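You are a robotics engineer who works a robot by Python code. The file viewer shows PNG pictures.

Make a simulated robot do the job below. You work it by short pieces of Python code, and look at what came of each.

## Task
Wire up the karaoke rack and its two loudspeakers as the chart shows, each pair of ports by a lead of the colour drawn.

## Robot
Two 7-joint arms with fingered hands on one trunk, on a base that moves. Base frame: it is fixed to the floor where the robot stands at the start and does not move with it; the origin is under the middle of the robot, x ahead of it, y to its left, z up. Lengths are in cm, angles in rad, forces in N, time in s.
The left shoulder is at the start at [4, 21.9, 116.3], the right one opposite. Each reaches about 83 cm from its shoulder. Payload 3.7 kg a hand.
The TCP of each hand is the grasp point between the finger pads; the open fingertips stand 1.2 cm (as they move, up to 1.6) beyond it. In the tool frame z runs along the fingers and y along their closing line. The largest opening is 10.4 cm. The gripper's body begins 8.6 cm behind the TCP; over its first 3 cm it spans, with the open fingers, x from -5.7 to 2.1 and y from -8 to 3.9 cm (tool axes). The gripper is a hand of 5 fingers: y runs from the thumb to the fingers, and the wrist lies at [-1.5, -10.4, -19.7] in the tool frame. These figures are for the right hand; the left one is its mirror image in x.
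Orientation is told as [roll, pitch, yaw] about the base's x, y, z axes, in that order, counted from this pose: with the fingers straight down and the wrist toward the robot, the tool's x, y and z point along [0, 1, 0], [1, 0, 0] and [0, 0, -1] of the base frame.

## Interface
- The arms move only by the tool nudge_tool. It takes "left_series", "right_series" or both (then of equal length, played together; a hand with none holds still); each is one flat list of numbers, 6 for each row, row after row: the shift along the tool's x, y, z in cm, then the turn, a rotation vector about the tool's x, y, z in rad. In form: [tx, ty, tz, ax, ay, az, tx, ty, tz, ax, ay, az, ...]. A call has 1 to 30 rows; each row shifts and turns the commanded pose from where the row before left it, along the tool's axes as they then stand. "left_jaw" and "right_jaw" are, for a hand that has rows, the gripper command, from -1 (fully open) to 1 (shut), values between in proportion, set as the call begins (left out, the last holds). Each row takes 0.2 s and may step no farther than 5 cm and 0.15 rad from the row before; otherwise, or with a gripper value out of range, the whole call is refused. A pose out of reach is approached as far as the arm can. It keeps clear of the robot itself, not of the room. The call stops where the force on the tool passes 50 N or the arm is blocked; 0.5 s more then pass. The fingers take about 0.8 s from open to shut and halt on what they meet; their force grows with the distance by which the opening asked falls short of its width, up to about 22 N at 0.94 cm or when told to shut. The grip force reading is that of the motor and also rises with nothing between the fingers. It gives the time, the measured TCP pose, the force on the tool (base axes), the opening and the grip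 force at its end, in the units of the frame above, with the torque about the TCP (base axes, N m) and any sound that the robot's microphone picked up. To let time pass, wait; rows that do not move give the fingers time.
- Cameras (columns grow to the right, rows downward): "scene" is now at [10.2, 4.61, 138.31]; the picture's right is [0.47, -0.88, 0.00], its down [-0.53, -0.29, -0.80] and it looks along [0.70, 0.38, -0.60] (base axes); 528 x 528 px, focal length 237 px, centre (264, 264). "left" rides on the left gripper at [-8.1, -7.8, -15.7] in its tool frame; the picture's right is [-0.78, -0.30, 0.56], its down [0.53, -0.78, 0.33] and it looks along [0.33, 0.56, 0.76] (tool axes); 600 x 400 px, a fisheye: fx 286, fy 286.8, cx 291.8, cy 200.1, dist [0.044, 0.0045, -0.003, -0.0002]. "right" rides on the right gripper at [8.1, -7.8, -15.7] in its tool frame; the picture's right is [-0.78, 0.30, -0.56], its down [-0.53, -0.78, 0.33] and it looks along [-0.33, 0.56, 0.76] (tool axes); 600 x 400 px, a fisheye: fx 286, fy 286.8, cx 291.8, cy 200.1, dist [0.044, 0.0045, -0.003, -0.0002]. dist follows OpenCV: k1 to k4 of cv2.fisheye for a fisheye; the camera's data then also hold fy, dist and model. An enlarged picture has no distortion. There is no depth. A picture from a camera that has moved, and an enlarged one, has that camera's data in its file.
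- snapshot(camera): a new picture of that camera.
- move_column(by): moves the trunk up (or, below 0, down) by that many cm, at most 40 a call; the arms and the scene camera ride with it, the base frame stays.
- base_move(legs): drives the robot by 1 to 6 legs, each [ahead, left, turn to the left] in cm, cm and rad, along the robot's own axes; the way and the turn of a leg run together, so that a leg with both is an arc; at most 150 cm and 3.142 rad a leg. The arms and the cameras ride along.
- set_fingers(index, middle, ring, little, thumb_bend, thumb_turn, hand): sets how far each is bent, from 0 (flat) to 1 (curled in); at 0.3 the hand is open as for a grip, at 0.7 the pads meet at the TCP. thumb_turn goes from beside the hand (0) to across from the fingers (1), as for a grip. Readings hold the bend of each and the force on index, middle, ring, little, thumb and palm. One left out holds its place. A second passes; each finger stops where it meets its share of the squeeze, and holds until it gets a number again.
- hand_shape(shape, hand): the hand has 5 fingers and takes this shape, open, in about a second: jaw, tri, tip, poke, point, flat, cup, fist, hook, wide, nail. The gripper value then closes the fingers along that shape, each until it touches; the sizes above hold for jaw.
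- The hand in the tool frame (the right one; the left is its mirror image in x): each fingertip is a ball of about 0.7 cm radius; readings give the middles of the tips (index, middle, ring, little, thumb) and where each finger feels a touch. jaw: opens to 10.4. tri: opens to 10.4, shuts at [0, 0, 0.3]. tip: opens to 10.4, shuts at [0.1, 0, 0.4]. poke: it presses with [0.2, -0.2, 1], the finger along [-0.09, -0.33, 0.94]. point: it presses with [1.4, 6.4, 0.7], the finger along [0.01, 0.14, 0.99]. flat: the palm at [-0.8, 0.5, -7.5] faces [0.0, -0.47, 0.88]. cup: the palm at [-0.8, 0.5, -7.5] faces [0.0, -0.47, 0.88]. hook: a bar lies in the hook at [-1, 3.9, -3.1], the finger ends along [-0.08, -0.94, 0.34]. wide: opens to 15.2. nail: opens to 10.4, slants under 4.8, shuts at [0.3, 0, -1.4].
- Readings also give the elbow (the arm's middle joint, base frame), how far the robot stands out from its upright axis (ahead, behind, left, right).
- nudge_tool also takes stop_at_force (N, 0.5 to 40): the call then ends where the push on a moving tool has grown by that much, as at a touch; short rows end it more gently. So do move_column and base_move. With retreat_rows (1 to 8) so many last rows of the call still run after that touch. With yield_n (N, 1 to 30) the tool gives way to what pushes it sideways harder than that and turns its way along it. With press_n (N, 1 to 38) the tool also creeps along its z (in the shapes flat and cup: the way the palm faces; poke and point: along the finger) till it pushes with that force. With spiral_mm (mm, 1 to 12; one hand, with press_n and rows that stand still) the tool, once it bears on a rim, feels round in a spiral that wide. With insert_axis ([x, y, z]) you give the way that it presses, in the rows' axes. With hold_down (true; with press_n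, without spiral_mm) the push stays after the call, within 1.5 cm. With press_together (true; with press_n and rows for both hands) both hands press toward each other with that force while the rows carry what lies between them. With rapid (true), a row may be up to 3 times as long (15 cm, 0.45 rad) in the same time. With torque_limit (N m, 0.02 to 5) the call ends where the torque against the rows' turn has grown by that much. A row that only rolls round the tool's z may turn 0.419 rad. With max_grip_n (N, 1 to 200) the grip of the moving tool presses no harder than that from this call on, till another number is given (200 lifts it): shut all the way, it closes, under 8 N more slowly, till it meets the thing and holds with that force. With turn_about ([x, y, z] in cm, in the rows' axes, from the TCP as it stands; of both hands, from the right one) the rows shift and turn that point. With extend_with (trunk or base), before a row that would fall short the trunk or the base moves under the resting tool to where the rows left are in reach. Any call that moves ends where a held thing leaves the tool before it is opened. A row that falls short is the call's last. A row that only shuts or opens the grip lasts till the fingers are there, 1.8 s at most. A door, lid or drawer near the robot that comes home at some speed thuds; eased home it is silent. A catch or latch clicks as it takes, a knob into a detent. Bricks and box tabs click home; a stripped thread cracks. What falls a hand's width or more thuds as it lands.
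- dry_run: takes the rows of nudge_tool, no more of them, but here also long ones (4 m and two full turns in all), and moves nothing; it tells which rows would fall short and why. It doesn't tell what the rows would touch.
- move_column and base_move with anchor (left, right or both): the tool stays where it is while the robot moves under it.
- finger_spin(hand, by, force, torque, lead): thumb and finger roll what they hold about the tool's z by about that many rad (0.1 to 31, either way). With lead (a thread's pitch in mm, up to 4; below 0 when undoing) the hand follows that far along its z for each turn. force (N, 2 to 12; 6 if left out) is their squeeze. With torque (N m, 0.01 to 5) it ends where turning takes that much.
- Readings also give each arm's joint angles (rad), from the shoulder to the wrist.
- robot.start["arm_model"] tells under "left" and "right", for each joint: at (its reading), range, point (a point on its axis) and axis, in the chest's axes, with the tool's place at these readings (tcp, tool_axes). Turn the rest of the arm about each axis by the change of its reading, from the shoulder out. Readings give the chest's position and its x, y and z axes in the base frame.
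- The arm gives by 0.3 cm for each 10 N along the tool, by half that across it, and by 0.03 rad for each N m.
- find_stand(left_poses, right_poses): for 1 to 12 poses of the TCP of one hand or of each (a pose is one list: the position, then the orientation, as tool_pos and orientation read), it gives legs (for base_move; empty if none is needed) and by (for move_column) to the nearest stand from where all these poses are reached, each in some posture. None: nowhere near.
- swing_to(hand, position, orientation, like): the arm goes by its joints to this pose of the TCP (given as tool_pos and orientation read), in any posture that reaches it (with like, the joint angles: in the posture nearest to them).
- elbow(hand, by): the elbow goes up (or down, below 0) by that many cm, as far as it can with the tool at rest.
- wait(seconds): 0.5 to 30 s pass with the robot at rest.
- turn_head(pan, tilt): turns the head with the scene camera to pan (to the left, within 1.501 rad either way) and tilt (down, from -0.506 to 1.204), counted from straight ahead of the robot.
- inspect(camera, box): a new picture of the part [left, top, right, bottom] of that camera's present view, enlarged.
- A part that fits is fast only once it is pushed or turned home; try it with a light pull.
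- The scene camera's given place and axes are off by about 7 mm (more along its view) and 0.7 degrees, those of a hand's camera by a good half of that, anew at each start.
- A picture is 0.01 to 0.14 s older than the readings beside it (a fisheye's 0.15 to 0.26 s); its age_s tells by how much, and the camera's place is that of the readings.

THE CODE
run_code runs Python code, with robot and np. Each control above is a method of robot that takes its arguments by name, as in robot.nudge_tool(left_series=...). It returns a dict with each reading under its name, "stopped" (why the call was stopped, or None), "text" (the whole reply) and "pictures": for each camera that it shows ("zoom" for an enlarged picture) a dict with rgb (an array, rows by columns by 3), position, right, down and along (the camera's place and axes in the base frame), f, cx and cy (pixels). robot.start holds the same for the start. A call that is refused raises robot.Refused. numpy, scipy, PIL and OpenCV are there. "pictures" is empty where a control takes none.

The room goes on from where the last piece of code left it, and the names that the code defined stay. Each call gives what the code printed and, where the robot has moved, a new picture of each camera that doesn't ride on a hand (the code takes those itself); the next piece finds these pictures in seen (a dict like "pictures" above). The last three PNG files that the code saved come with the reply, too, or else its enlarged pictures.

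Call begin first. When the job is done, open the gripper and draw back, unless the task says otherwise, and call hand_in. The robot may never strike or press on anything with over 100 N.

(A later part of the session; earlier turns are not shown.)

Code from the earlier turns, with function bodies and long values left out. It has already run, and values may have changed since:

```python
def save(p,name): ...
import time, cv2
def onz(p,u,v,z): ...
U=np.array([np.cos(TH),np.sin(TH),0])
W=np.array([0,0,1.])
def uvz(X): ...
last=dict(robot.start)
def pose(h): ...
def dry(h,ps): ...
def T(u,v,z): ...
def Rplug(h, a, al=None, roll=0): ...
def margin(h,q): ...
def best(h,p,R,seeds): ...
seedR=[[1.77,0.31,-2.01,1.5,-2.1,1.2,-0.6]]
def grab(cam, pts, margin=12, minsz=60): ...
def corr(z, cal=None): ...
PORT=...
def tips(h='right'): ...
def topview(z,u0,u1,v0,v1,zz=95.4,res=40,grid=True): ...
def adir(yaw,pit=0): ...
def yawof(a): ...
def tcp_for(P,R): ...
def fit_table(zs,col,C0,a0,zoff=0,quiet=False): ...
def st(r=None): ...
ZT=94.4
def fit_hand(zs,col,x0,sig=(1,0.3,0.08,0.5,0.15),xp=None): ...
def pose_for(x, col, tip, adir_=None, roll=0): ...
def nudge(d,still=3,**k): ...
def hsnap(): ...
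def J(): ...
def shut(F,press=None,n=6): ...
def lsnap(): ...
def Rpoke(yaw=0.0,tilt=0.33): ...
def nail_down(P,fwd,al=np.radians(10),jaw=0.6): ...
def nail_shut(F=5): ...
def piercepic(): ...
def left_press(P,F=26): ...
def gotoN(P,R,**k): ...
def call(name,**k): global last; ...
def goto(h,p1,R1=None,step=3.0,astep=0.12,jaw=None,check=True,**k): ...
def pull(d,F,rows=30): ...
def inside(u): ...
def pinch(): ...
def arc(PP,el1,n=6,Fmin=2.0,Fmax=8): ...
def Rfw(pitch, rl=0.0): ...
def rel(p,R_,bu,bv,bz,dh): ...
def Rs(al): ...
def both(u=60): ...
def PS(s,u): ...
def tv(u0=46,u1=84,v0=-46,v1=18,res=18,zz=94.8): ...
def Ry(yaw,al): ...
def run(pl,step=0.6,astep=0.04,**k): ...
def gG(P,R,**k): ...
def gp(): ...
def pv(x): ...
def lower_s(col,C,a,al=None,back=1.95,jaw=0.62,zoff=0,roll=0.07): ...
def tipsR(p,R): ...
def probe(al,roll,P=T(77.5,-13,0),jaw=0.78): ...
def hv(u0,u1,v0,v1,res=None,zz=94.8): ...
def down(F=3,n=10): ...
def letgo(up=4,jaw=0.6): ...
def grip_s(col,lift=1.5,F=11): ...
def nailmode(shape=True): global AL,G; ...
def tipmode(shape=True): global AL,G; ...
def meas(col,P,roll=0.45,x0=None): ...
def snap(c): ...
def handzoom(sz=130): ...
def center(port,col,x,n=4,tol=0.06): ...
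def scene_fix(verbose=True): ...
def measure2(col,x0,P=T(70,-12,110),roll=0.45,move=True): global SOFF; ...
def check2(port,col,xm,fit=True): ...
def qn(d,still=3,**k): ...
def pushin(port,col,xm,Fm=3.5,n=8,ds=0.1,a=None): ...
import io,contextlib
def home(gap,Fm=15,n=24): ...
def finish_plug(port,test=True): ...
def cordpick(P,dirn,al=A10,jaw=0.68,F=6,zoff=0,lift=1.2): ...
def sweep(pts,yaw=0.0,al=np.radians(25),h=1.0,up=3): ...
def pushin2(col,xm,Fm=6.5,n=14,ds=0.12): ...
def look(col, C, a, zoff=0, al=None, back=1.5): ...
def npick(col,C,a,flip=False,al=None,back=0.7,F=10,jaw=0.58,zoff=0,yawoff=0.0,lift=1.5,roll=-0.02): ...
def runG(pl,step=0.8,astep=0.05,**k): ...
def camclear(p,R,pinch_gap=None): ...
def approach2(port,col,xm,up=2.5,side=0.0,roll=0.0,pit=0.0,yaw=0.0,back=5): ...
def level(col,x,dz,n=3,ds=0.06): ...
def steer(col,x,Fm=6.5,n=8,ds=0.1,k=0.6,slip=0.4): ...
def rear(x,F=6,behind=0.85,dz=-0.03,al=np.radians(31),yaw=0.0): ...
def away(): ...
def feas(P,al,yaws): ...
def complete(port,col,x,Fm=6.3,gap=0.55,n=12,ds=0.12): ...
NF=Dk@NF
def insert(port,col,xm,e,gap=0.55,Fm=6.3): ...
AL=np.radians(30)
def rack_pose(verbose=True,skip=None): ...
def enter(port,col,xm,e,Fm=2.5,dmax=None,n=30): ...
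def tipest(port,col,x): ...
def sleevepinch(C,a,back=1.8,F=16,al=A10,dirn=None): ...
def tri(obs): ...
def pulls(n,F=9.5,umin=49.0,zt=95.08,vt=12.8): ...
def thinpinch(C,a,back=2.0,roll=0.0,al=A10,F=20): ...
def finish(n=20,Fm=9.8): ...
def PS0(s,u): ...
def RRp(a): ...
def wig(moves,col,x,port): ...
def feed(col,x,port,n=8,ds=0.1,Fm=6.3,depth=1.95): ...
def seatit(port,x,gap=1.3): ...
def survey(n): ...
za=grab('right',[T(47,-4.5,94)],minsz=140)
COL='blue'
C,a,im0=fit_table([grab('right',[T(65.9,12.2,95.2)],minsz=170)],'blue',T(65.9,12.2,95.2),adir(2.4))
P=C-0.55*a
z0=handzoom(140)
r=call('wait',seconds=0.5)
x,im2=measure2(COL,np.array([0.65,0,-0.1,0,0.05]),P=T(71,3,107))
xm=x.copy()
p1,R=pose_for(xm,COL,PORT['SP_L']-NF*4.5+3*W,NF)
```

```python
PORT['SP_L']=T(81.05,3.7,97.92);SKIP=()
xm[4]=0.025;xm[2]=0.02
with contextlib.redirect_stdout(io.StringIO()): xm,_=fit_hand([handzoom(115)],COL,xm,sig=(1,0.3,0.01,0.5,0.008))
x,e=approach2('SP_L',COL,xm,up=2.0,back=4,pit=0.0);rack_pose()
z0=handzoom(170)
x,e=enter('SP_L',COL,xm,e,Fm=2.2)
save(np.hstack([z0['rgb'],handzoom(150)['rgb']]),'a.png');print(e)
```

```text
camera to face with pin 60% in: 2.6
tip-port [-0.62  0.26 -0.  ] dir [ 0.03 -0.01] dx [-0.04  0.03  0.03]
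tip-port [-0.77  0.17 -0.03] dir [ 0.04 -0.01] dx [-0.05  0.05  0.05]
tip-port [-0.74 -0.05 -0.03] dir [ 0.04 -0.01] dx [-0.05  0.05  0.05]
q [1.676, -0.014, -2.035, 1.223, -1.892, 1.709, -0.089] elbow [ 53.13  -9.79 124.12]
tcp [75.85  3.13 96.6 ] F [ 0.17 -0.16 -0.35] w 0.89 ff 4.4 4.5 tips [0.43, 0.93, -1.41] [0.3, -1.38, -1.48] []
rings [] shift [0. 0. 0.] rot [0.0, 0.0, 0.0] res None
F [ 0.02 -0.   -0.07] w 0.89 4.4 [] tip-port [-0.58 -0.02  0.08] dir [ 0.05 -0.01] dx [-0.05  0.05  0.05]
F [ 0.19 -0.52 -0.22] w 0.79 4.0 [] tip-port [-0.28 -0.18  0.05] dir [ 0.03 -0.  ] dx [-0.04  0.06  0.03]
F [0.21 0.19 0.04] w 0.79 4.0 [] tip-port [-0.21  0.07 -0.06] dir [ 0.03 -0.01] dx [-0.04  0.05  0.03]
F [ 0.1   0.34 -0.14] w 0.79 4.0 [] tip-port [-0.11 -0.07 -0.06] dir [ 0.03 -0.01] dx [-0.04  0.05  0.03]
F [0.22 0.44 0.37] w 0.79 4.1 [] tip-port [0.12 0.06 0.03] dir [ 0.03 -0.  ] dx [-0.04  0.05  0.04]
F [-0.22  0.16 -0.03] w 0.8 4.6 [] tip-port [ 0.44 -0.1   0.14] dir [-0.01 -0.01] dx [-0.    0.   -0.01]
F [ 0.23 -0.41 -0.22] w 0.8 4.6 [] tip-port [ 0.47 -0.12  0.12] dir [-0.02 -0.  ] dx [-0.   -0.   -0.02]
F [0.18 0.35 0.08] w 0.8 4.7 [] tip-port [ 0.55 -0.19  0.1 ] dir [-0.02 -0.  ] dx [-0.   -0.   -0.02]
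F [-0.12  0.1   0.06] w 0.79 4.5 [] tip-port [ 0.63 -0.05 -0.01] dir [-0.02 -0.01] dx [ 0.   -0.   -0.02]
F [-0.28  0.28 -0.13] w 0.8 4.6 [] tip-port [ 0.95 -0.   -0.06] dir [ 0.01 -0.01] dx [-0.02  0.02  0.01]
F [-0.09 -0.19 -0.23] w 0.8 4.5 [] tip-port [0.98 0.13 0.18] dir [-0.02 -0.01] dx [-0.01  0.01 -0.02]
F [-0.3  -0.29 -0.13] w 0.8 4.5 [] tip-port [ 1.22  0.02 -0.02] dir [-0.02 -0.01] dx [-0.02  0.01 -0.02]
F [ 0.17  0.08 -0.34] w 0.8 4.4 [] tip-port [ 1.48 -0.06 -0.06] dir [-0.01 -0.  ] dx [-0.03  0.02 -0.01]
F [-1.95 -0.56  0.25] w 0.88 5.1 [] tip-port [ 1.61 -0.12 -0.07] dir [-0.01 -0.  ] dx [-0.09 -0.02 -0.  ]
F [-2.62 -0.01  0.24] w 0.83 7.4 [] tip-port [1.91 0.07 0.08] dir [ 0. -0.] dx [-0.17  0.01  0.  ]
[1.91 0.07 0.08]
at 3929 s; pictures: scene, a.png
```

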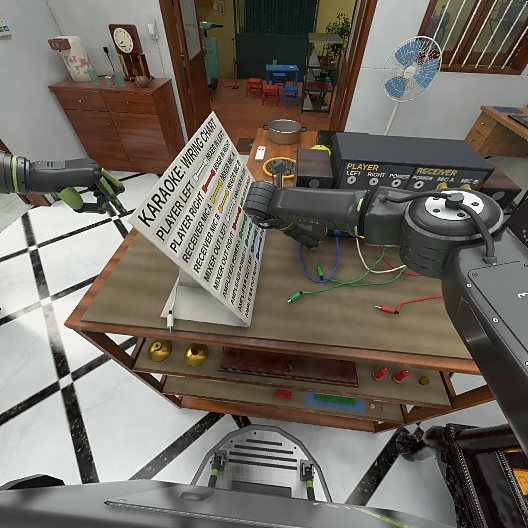

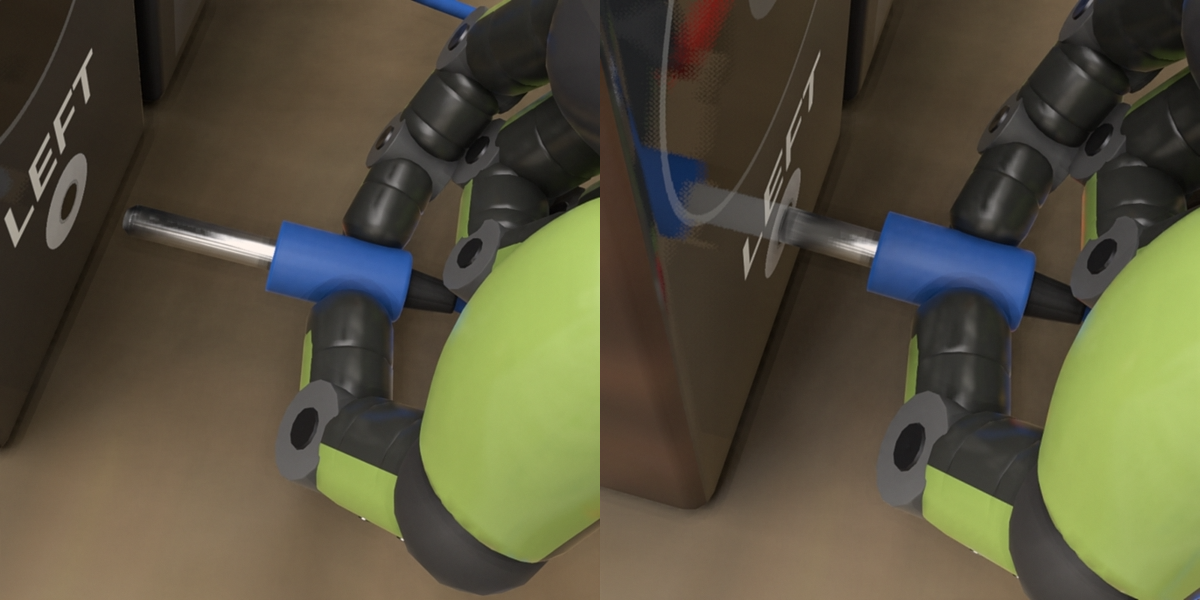

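```python
xf,im=feed(COL,x,'SP_L',n=12,depth=2.55);save(im,'b.png')
```

```text
[np.float64(0.1), np.float64(-0.0), np.float64(0.01)] F [-2.74 -0.45  0.14] tip [1.85 0.04 0.29] dir [0.02 0.04] x [0.43 0.09 0.03 0.08 0.07] 8.7 []
[np.float64(0.1), np.float64(-0.03), np.float64(0.01)] F [-2.35  0.16  0.09] tip [1.85 0.08 0.37] dir [0.02 0.05] x [0.44 0.09 0.03 0.08 0.09] 8.7 []
[np.float64(0.1), np.float64(0.01), np.float64(0.01)] F [-3.18  0.35 -0.02] tip [1.9  0.2  0.31] dir [0.02 0.05] x [0.44 0.09 0.02 0.08 0.09] 8.8 []
[np.float64(0.1), np.float64(0.02), np.float64(-0.0)] F [-1.52  0.14  0.17] tip [2.24 0.18 0.46] dir [0.01 0.06] x [0.43 0.15 0.01 0.07 0.09] 5.6 []
[np.float64(0.1), np.float64(0.01), np.float64(0.01)] F [-2.17 -0.21  1.07] tip [2.25 0.08 0.45] dir [0.01 0.06] x [0.42 0.11 0.01 0.07 0.09] 7.7 []
[np.float64(0.1), np.float64(-0.01), np.float64(0.06)] F [-3.2  -0.05  1.05] tip [2.22 0.17 0.39] dir [0.01 0.06] x [ 0.38  0.12 -0.    0.07  0.09] 8.7 []
[np.float64(0.1), np.float64(-0.0), np.float64(0.06)] F [-4.03  0.38  0.  ] tip [2.32 0.1  0.44] dir [0.02 0.05] x [ 0.39  0.12 -0.01  0.08  0.08] 8.7 []
[np.float64(0.1), np.float64(0.02), np.float64(0.0)] F [-3.93 -0.77  0.31] tip [2.26 0.18 0.52] dir [0.02 0.05] x [ 0.35  0.1  -0.03  0.08  0.08] 9.4 []
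[np.float64(0.1), np.float64(-0.05), np.float64(0.02)] F [-5.44  0.16  0.45] tip [2.29 0.16 0.49] dir [0.02 0.05] x [ 0.35  0.11 -0.04  0.08  0.08] 9.3 []
[np.float64(0.04), np.float64(0.01), np.float64(0.03)] F [-5.83 -0.37  0.  ] tip [2.27 0.06 0.41] dir [0.02 0.04] x [ 0.32  0.12 -0.05  0.08  0.08] 9.1 []
[np.float64(0.04), np.float64(-0.02), np.float64(0.0)] F [-6.47  0.21 -0.02] tip [2.27 0.07 0.39] dir [0.02 0.04] x [ 0.31  0.12 -0.05  0.08  0.08] 9.1 []
[np.float64(0.0), np.float64(0.01), np.float64(-0.0)] F [-6.47  0.24  0.34] tip [2.27 0.07 0.39] dir [0.02 0.04] x [ 0.31  0.12 -0.05  0.08  0.08] 8.9 []
at 3941 s; pictures: scene, b.png
```

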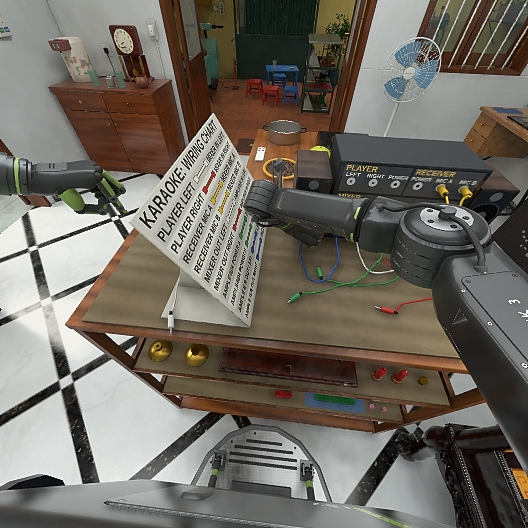

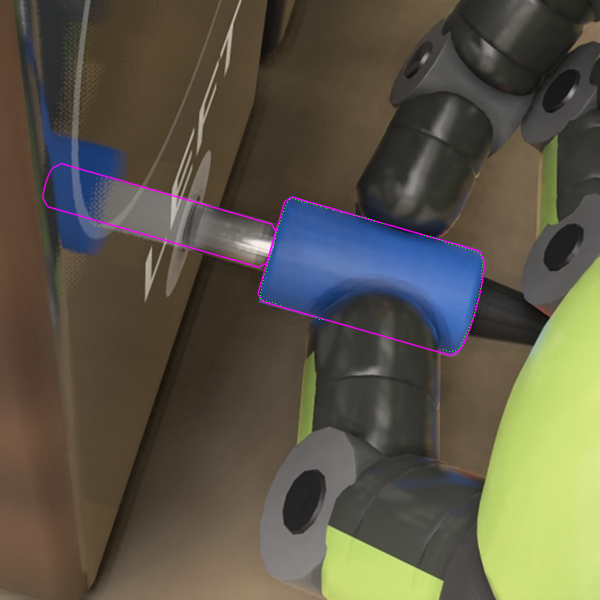

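```python
xf[2]=0.0;xf[4]=0.04
ok,im=seatit('SP_L',xf,gap=1.1);save(im,'a.png');print(ok)
if ok: qn([-2,0,2]);away();save(tv(u1=92),'t.png')
```

```text
tcp [77.3   3.39 96.76] F [-0.76 -1.21 -0.05] w 0.27 ff 5.8 2.7 tips [0.53, 0.61, -1.46] [0.2, -1.07, -1.54] []
[[0.84, 0.13, -0.63], None, None, None, [0.41, -0.49, -1.1]]
0.01 F [-2.43 -2.13  0.46] w 0.27 5.7 3.5 []
0.13 F [-6.11 -1.14  0.13] w 0.27 8.1 4.3 []
0.24 F [-7.54 -0.87  0.04] w 0.28 9.7 4.5 []
0.3 F [-9.26 -1.37 -0.46] w 0.27 11.4 4.8 []
0.7 F [-7.44 -0.6  -0.16] w 0.24 11.2 4.7 []
0.74 F [-7.96 -0.16 -0.1 ] w 0.23 11.3 4.8 []
0.91 F [-7.79 -1.26 -0.23] w 0.23 12.1 4.6 []
1.06 F [-8.26 -0.38 -0.12] w 0.24 12.3 4.9 []
1.15 F [-8.61 -0.21  0.44] w 0.24 12.7 5.5 []
1.3 F [-9.21  0.59  0.53] w 0.24 12.9 5.8 ['heard: snap']
home F [-9.56  0.22  0.93] []
pull [2.46 0.84 1.06] []
True
at 3973 s; pictures: scene, a.png, t.png
```

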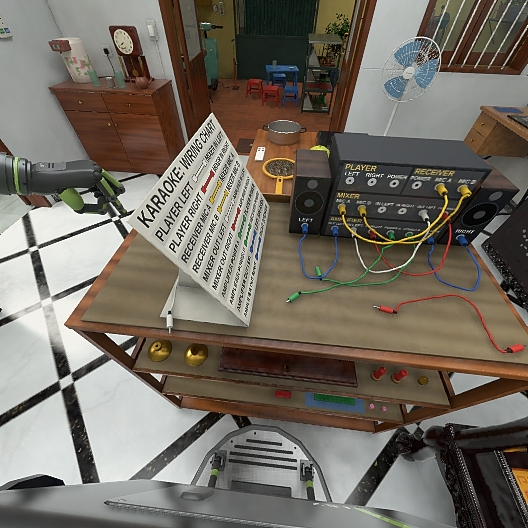

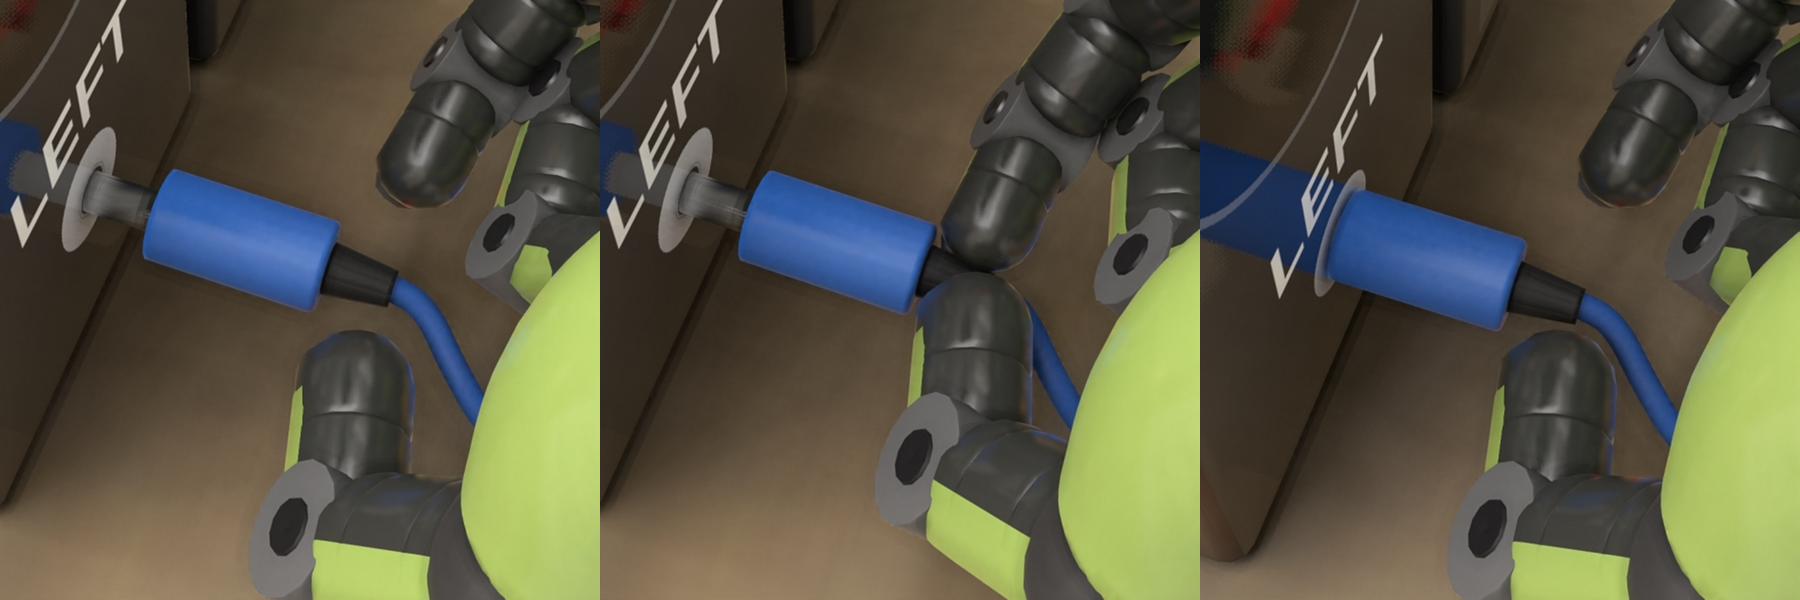

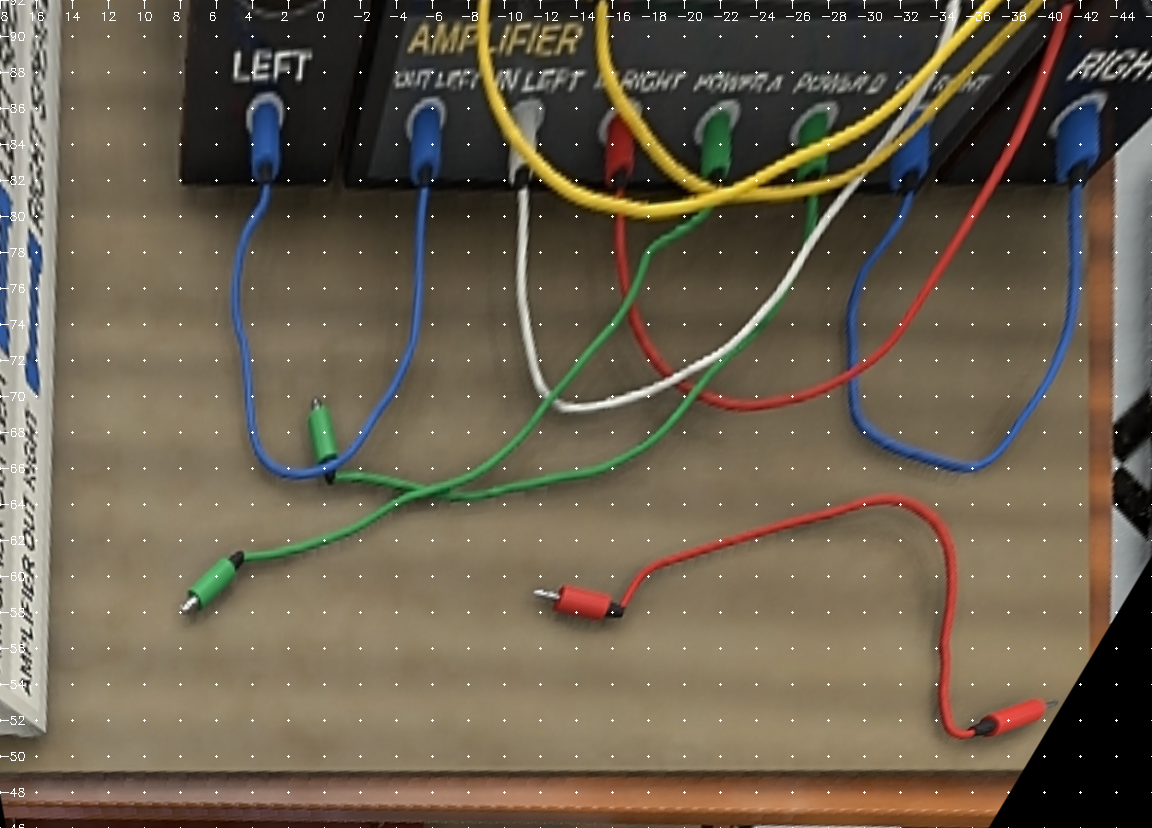

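```python
COL='white'
zs=grab('scene',[T(46,38,94.4),T(46,24,94.4),T(58,38,94.4),T(58,24,94.4)],margin=3);save(topview(zs,44,60,22,40,zz=95.1,res=40),'t.png')
r=call('base_move',legs=[[-9,0,0]]);print(last['robot x, y, heading'])
gG(T(50,-10,115),Ry(0.9,0.5),step=2,astep=0.1);J()
for yw in (0.0,0.25,0.5):
    R=Ry(yw,AL);pl=[(T(43,10,110),Ry(0.9,AL)),(T(43,28,104),R),(T(50,31,99),R),(T(50,31,95.2),R)]
    d=dry('right',[(tcp_for(P,R),R) for P,R in pl])['text'];print(yw,d[:200].replace('\n',' '))
save(cv2.resize(lsnap()['rgb'],(1200,800)),'l.png')
```

```text
[5.13, 11.53, 0.26]
q [2.145, 1.103, -1.81, 2.433, -1.983, 1.443, -0.953] elbow [ 25.79 -39.66 130.02]
0.0 right hand would fall short: row 2, 3, 4 (row 2: the arm would meet the robot's body; short by 6.6 cm and 0.314 rad; no clear posture reaches the last pose from here; it does with the base 0.0 cm ahea
0.25 right hand would fall short: row 2, 3, 4 (row 2: joint 2, 6 at its end (1 is at the shoulder); short by 4.7 cm and 0.157 rad; no clear posture reaches the last pose from here; it does with the base 0.
0.5 right hand would fall short: row 2, 3, 4 (row 2: joint 2, 6 at its end (1 is at the shoulder); short by 2.6 cm and 0.052 rad; no clear posture reaches the last pose from here; it does with the base 7.
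at 3979 s; pictures: scene, t.png, l.png
```

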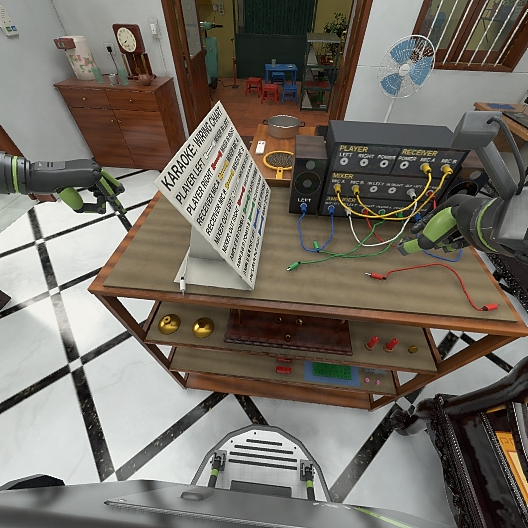

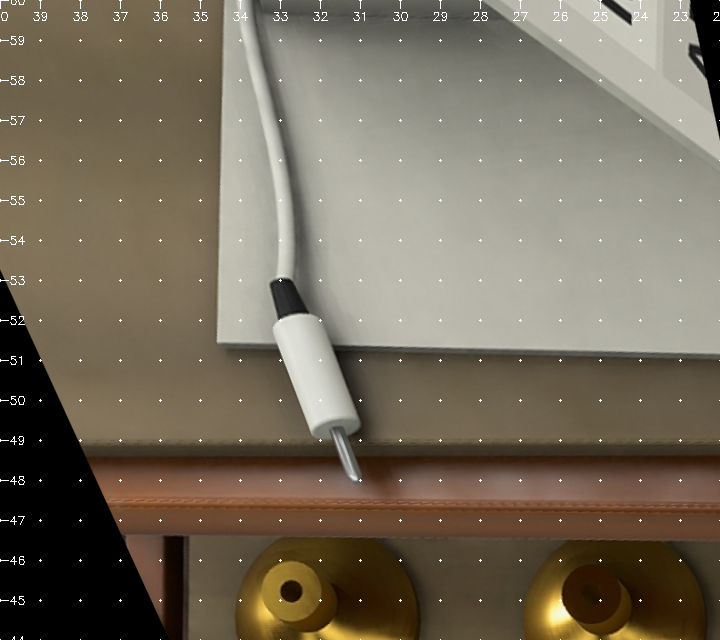

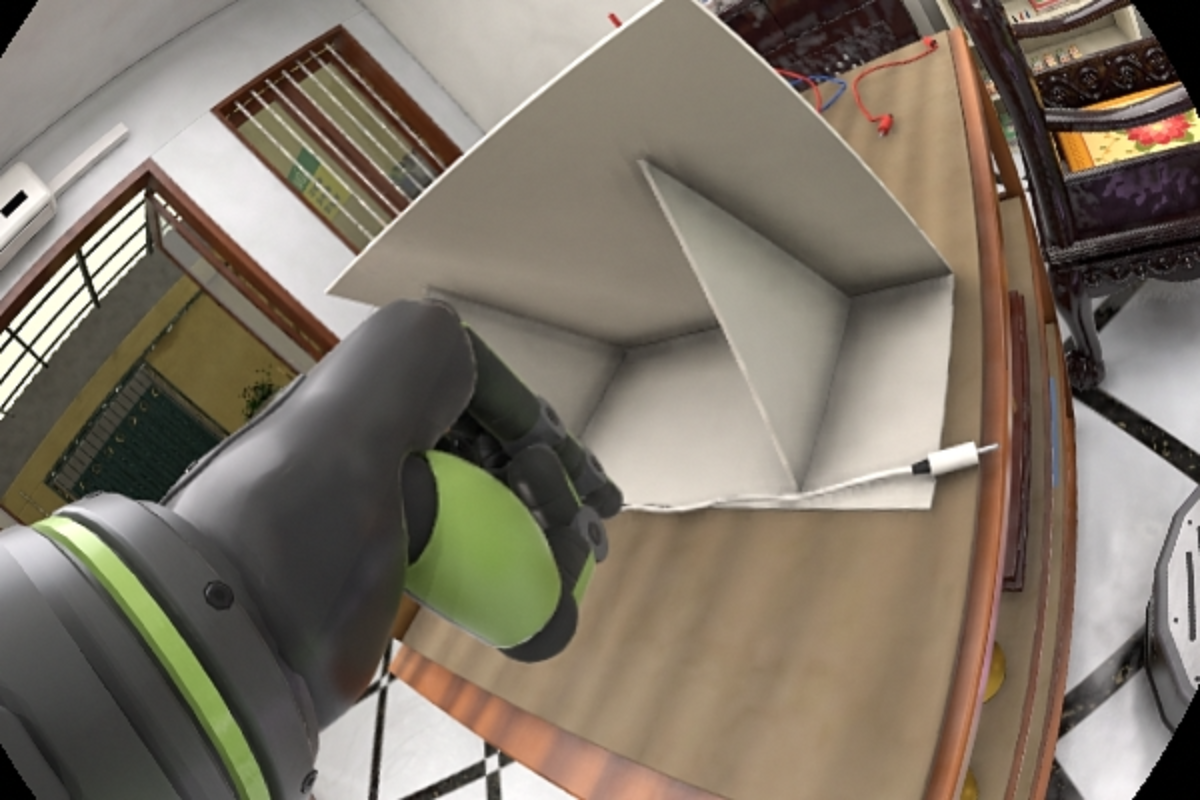

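```python
B0=np.array([*last['robot x, y, heading'][:2],0])
q0=np.array(last['right_joint angles'])
for bu,bv in [(0,0),(0,12),(0,20),(3,16),(0,26)]:
  for yw,al_ in [(0.35,0.2),(0.35,0.45),(0.7,0.3)]:
    o=[]
    for P in [T(45,30,104),T(50.7,32.1,95.3)]:
        R=Ry(yw,al_);p,R2=rel(tcp_for(P,R),R,bu,bv,0,0);qq=best('right',p,R2,[q0,seedR[0]]);o.append(-1 if qq is None else margin('right',qq))
    print((bu,bv),(yw,al_),np.array(o),None if qq is None else np.round(qq,2))
```

```text
(0, 0) (0.35, 0.2) [-1 -1] None
(0, 0) (0.35, 0.45) [-1 -1] None
(0, 0) (0.7, 0.3) [-1 -1] None
(0, 12) (0.35, 0.2) [0.12 0.06] [ 1.61 -0.34 -1.91  1.32 -1.79  1.83 -0.21]
(0, 12) (0.35, 0.45) [0.12 0.1 ] [ 1.57 -0.31 -1.92  1.49 -2.    1.85  0.03]
(0, 12) (0.7, 0.3) [0.21 0.2 ] [ 1.61 -0.21 -1.91  1.61 -2.06  1.72 -0.31]
(0, 20) (0.35, 0.2) [0.3  0.27] [ 1.74 -0.13 -2.02  1.64 -1.72  1.71 -0.11]
(0, 20) (0.35, 0.45) [0.29 0.28] [ 1.71 -0.12 -2.04  1.79 -1.93  1.73  0.16]
(0, 20) (0.7, 0.3) [0.37 0.39] [ 1.73 -0.01 -2.03  1.88 -2.03  1.62 -0.21]
(3, 16) (0.35, 0.2) [0.2  0.17] [ 1.64 -0.22 -1.91  1.58 -1.76  1.84 -0.06]
(3, 16) (0.35, 0.45) [0.17 0.17] [ 1.65 -0.23 -1.97  1.72 -1.92  1.83  0.2 ]
(3, 16) (0.7, 0.3) [0.27 0.26] [ 1.7  -0.14 -1.98  1.84 -1.99  1.69 -0.16]
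(0, 26) (0.35, 0.2) [0.41 0.4 ] [ 1.84  0.   -2.13  1.83 -1.71  1.59 -0.07]
(0, 26) (0.35, 0.45) [0.27 0.38] [ 1.81  0.01 -2.16  1.97 -1.94  1.63  0.23]
(0, 26) (0.7, 0.3) [0.2  0.43] [ 1.82  0.13 -2.13  2.05 -2.07  1.53 -0.17]
at 3979 s; pictures: none, as the robot has not moved
```

```python
HP=last['head pan, tilt'];print(HP,last['stands out'])
call('turn_head',pan=1.3,tilt=0.9);save(snap('scene'),'a.png');call('turn_head',pan=HP[0],tilt=HP[1])
```

```text
[0.098, 0.852] [54.5, 30.4, 58.7, 55.7]
at 3982 s; pictures: scene, a.png
```

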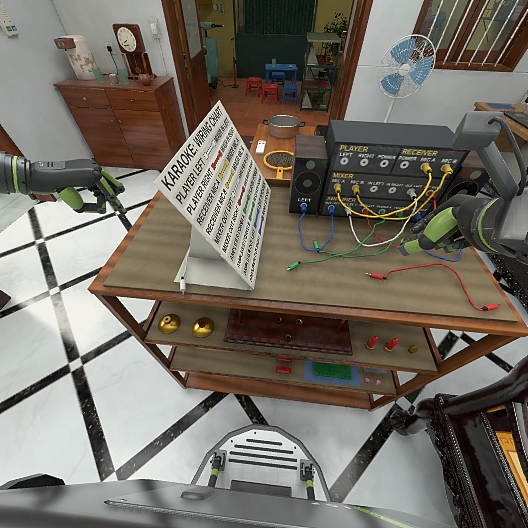

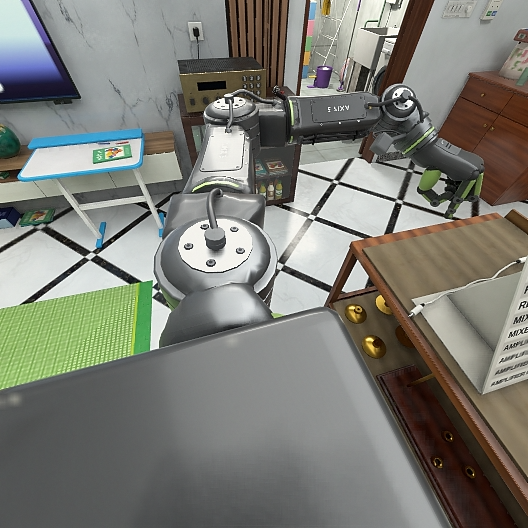

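```python
r=call('base_move',legs=[[0,18,0]]);print(last['robot x, y, heading'],uvz(gp()))
R=Ry(0.35,0.35)
pl=[(T(45,15,110),Ry(0.8,0.4)),(T(44,28,104),Ry(0.5,0.35)),(T(47,32,100.5),R)]
runG(pl,step=1.0,astep=0.08,stop_at_force=3);call('nudge_tool',right_series=[0]*18,right_jaw=0.58);J()
za=grab('right',[T(50.7,32.1,95.3)],minsz=130)
save(np.hstack([za['rgb'],cv2.resize(hsnap()['rgb'],(900,600))]),'a.png')
```

```text
[0.63, 29.38, 0.259] [ 50.25   8.43 115.1 ]
right hand would fall short: row 1 (row 1: joint 4 at its end (1 is at the shoulder); short by 3.8 cm and 0.052 rad; another posture of the arm reaches the last pose; with extend_with the robot looks for a place from which the rows are in reach)
right fingertips at the last pose, as now bent (base frame): [[38.4, 41.1, 100.5], [35.3, 41.7, 103.3], [33.7, 40.9, 103.6], [32.6, 40.3, 103.7], [36.2, 44.2, 100.6]]
Traceback (most recent call last):
  File "code326", line 4, in <module>
    runG(pl,step=1.0,astep=0.08,stop_at_force=3);call('nudge_tool',right_series=[0]*18,right_jaw=0.58);J()
    ~~~~^^^^^^^^^^^^^^^^^^^^^^^^^^^^^^^^^^^^^^^^
  File "code176", line 3, in runG
    if not d['text'].startswith('every'): print(d['text'][:600]);raise RuntimeError('dry')
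                                                                 ^^^^^^^^^^^^^^^^^^^^^^^^^
RuntimeError: dry
at 3984 s; pictures: scene
```

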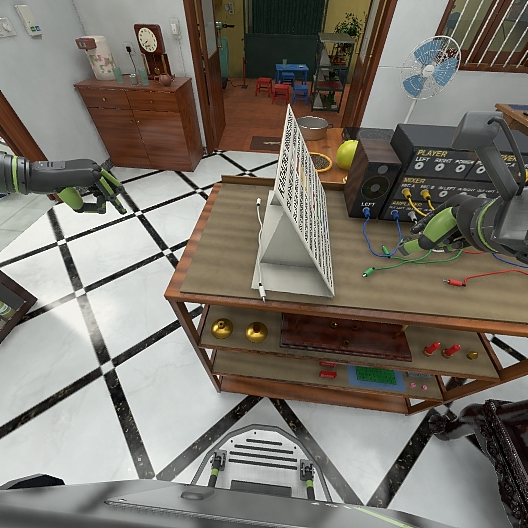

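```python
R=Ry(0.35,0.35)
pl=[(T(47.5,14,108),Ry(0.45,0.3)),(T(46,28,104),Ry(0.4,0.35)),(T(47,32,100.5),R)]
runG(pl,step=1.0,astep=0.08,stop_at_force=3);call('nudge_tool',right_series=[0]*18,right_jaw=0.58);J()
za=grab('right',[T(50.7,32.1,95.3)],minsz=130)
save(np.hstack([za['rgb'],cv2.resize(hsnap()['rgb'],(900,600))]),'a.png')
```

```text
[ 47.52  13.9  108.08] [-0.9  -0.29 -0.5 ] 0.0 []
[ 46.1   27.87 103.77] [-0.41 -0.41  0.2 ] 0.0 []
[ 46.88  32.04 100.6 ] [0.2  0.36 0.5 ] 0.1 []
q [1.756, -0.115, -1.841, 1.843, -1.772, 1.906, 0.105] elbow [ 43.33  11.54 126.54]
at 3998 s; pictures: scene, a.png
```

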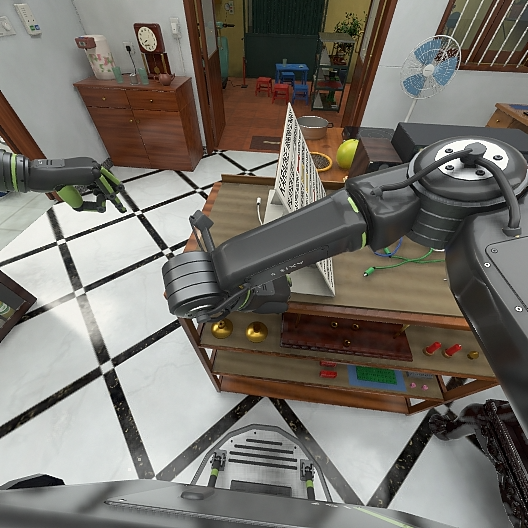

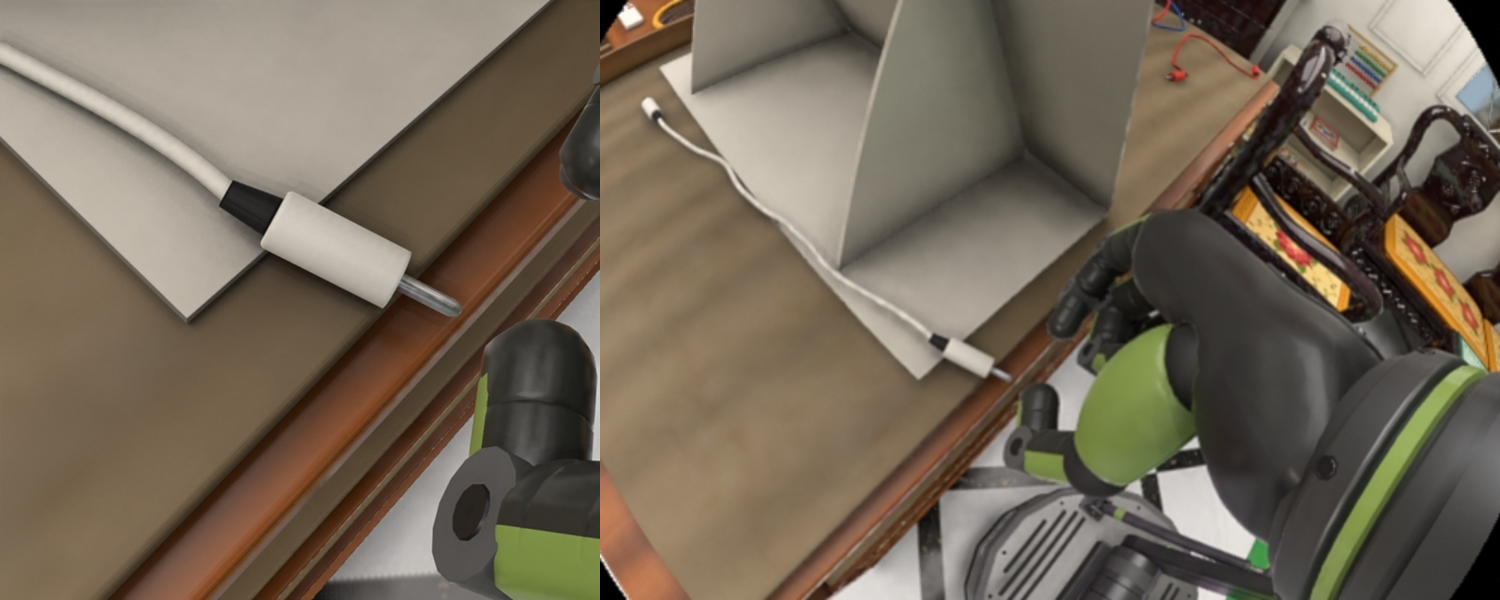

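```python
zc=corr(za);s1=onz(zc,226,193,95.3);s2=onz(zc,276,220,95.3);s3=onz(zc,398,279,95.25);print(uvz(s1),uvz(s2),uvz(s3))
dn=s1-s3;dn[2]=0;dn/=np.linalg.norm(dn);print(yawof(dn))
S=s1*0.6+s2*0.4;S[2]=95.45;R=Rplug('right',dn,0.3)
gG(S+3.0*W,R,step=0.6,stop_at_force=3,check=False);gG(S+0.9*W,R,step=0.4,stop_at_force=2.5,check=False);call('wait',seconds=0.5);z0=handzoom(130);print(uvz(gp()),uvz(S));J()
save(z0,'a.png')
```

```text
[53.03 32.61 95.3 ] [51.99 32.35 95.3 ] [49.56 31.59 95.25]
0.28708310721382196
[52.57 32.43 96.66] [52.61 32.51 95.45]
q [1.543, -0.106, -1.798, 1.569, -1.97, 1.95, -0.106] elbow [ 43.63  11.54 120.2 ]
at 4003 s; pictures: scene, a.png
```

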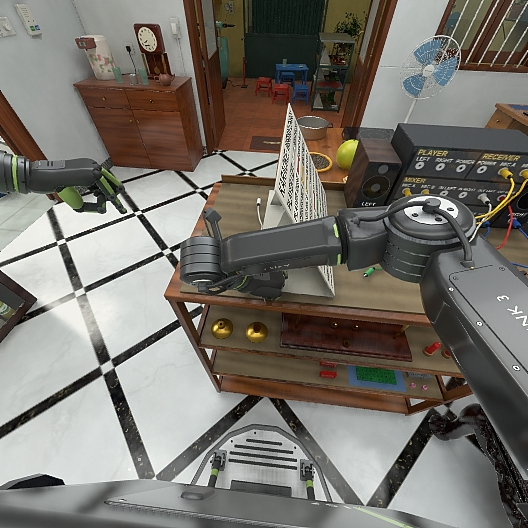

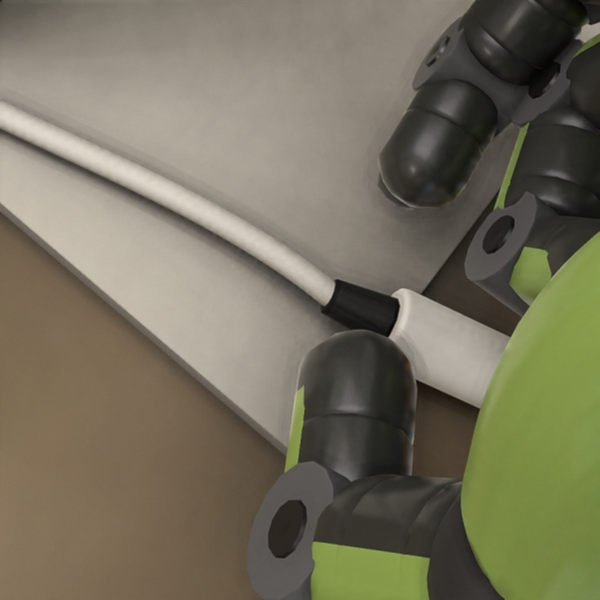

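```python
goto('right',pose('right')[0]-0.8*W+0.05*U,step=0.3,stop_at_force=2.5,check=False);down(2.5,8);print(tips()[[0,4]],last['right_finger forces']);z0=handzoom(130)
r=shut(6,2.5);st(r);print(r.get('right_touch'));z1=handzoom(130)
r=nudge([0,0,0.7]);print(r.get('right_touch'));r=shut(16,n=3);st(r);r=nudge([-0.2,0.2,1.0]);print(r.get('right_touch'))
save(np.hstack([z0['rgb'],z1['rgb'],handzoom(130)['rgb']]),'a.png')
```

```text
[[53.14 30.44 95.4 ]
 [52.2  34.   95.47]] [0.0, 0.0, 0.1, 0.0, 4.1, 0.0]
tcp [52.79 32.17 94.06] F [-0.23  0.12  2.43] w 0.15 ff 6.9 5.7 tips [0.4, 0.5, -1.38] [0.32, -1.08, -1.6] []
[[0.23, 0.36, -1.22], None, None, None, [0.15, -0.55, -1.36]]
tcp [52.74 32.24 94.61] F [0.1  0.17 0.09] w 0.11 ff 4.5 4.4 [0.46, 0.46, -1.24] [0.23, -1.02, -1.5] []
[[0.24, 0.13, -1.32], None, None, None, [0.21, -0.6, -1.39]]
tcp [52.76 32.24 94.6 ] F [-0.16  0.2  -0.31] w 0.0 ff 13.0 11.1 tips [0.51, 0.45, -1.4] [0.2, -0.95, -1.55] []
tcp [52.62 32.58 95.68] F [ 0.19 -0.31 -0.22] w 0.0 ff 12.8 11.1 [0.51, 0.45, -1.4] [0.2, -0.95, -1.55] []
[[0.32, 0.04, -1.39], None, None, None, [0.24, -0.52, -1.41]]
at 4012 s; pictures: scene, a.png
```

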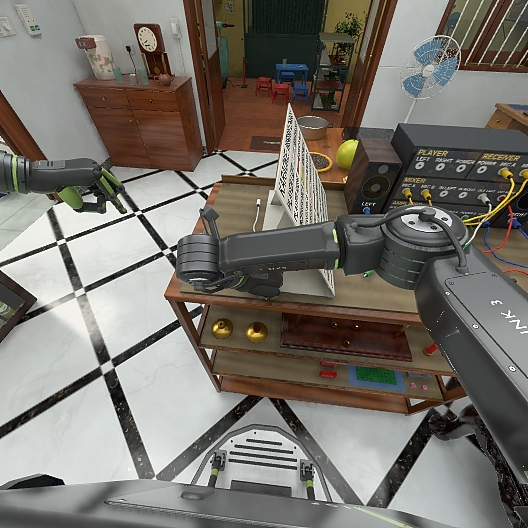

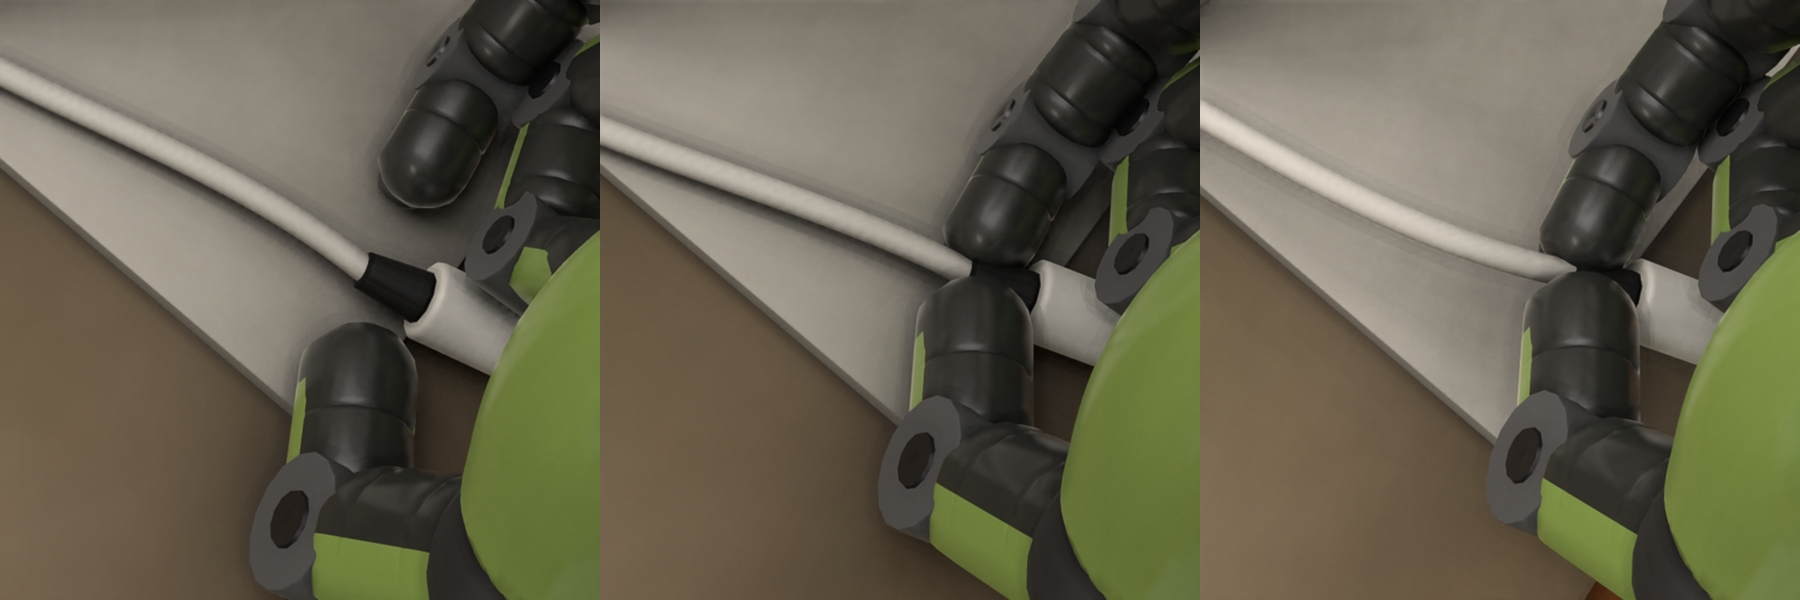

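```python
pl=[(T(48.5,36,101),Ry(0.5,0.35)),(T(46,39,112),Ry(0.8,0.5)),(T(46,41,124),Ry(1.1,0.7)),(T(50,42,135),Ry(1.3,0.85)),(T(44,39,136),Ry(1.3,0.85))]
runG(pl,step=0.6,astep=0.05,stop_at_force=3);call('wait',seconds=3);J();print(last.get('right_touch'))
save(grab('scene',[T(44,45,130),T(48,15,94),T(48,50,94)]),'a.png')
```

```text
[ 48.46  35.97 100.95] [-0.46 -0.19  0.  ] 12.9 []
[ 46.08  38.96 112.23] [-1.07 -0.14  0.3 ] 12.6 []
[ 45.82  40.97 123.91] [0.15 0.58 0.  ] 12.6 []
[ 50.21  42.21 134.87] [ 0.56  0.58 -0.2 ] 12.5 []
[ 43.79  38.72 136.09] [ 0.12  0.07 -0.2 ] 12.5 []
q [2.194, 0.284, -1.218, 1.972, -1.785, 1.489, -0.752] elbow [ 37.07  -0.86 140.31]
[[0.37, 0.1, -1.4], None, None, None, [0.19, -0.48, -1.45]]
at 4038 s; pictures: scene, a.png
```

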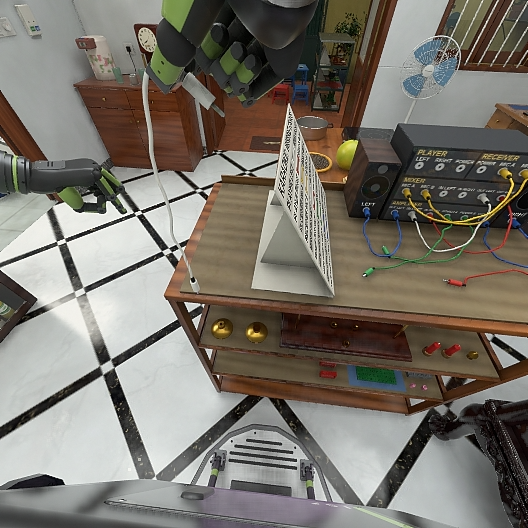

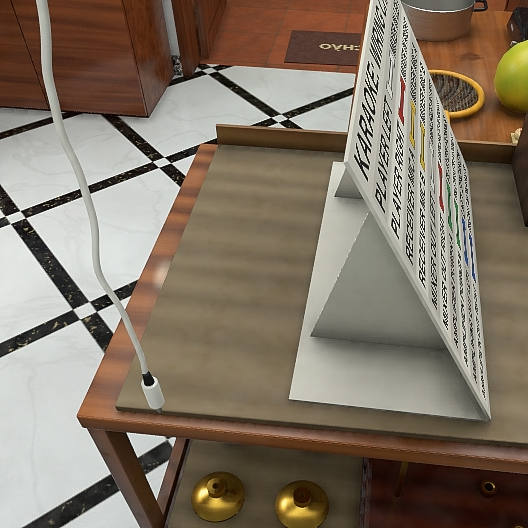

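```python
r=call('base_move',legs=[[0,-17.6,0]]);print(last['robot x, y, heading'],uvz(gp()))
runG([(T(45,10,136),Ry(1.35,0.85)),(T(51,2,135),Ry(1.4,0.85))],step=0.5,stop_at_force=3);call('wait',seconds=5)
zs=grab('scene',[T(47,14,94.4),T(47,-10,94.4),T(64,0,104)]);zr=hsnap()
save(np.hstack([cv2.resize(zs['rgb'],(600,600)),cv2.resize(zr['rgb'],(900,600))]),'a.png')
```

```text
[5.15, 12.13, 0.258] [ 43.97  21.31 136.16]
[ 44.84   9.93 135.89] [-1.09  0.17  0.  ] 12.3 []
[ 51.21   2.07 135.24] [ 0.1  -0.02 -0.2 ] 12.0 []
at 4059 s; pictures: scene, a.png
```

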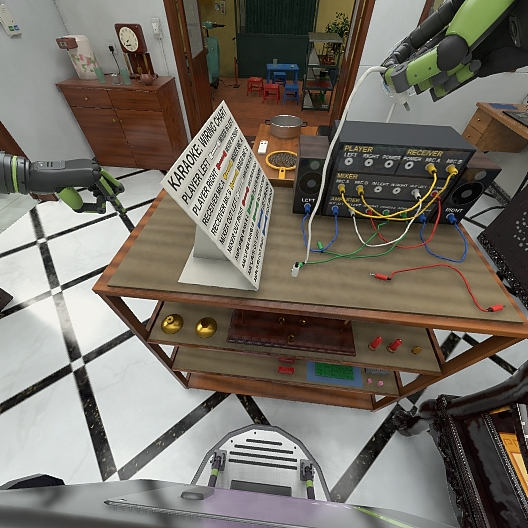

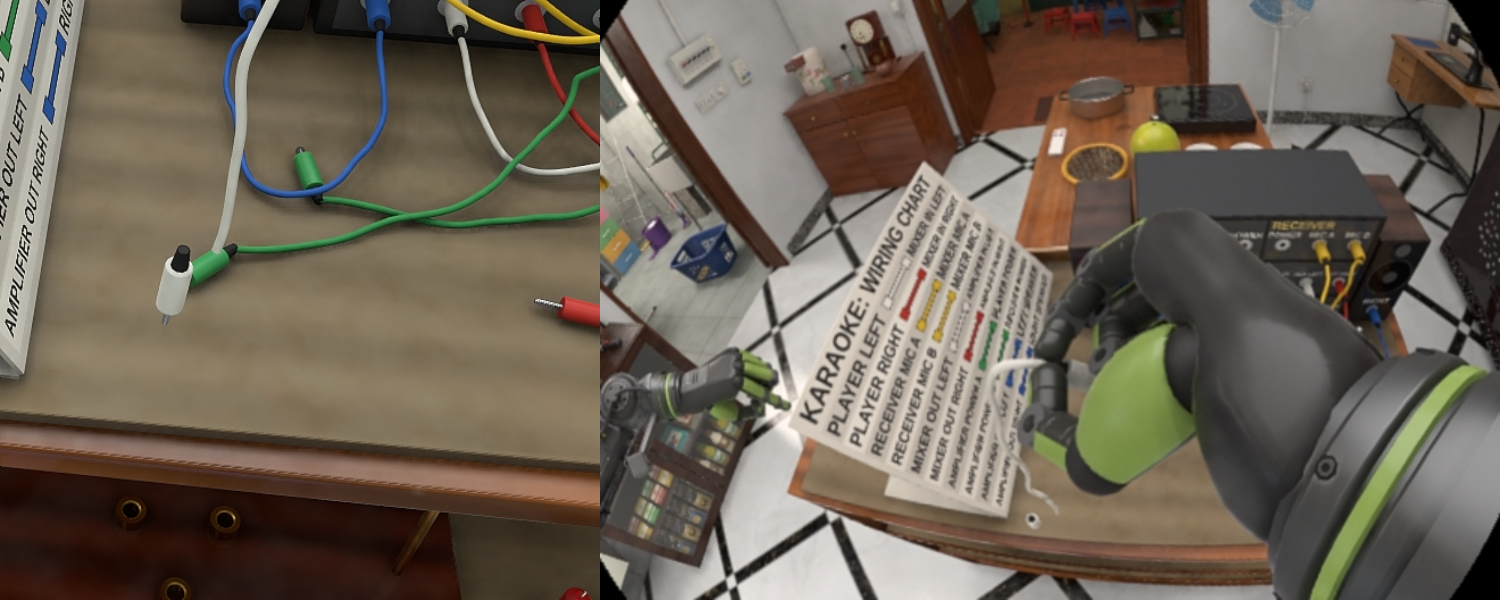

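```python
import inspect as _ins
call('wait',seconds=4)
print(uvz(gp()),last['right_finger forces'],last['right_gripper_width'])
s=robot.snapshot(camera='scene')['pictures']['scene'];h=robot.snapshot(camera='right')['pictures']['right']
save(tv(),'t.png');save(h['rgb'],'h.png')
z=grab('scene',[T(50,15,92),T(50,-15,92),T(50,15,135),T(50,-15,135)],margin=3);save(z['rgb'],'a.png')
```

```text
[ 51.21   2.08 135.23] [12.0, 0.0, 0.1, 0.0, 10.2, 0.0] 0.0
at 4067 s; pictures: scene, t.png, h.png, a.png
```

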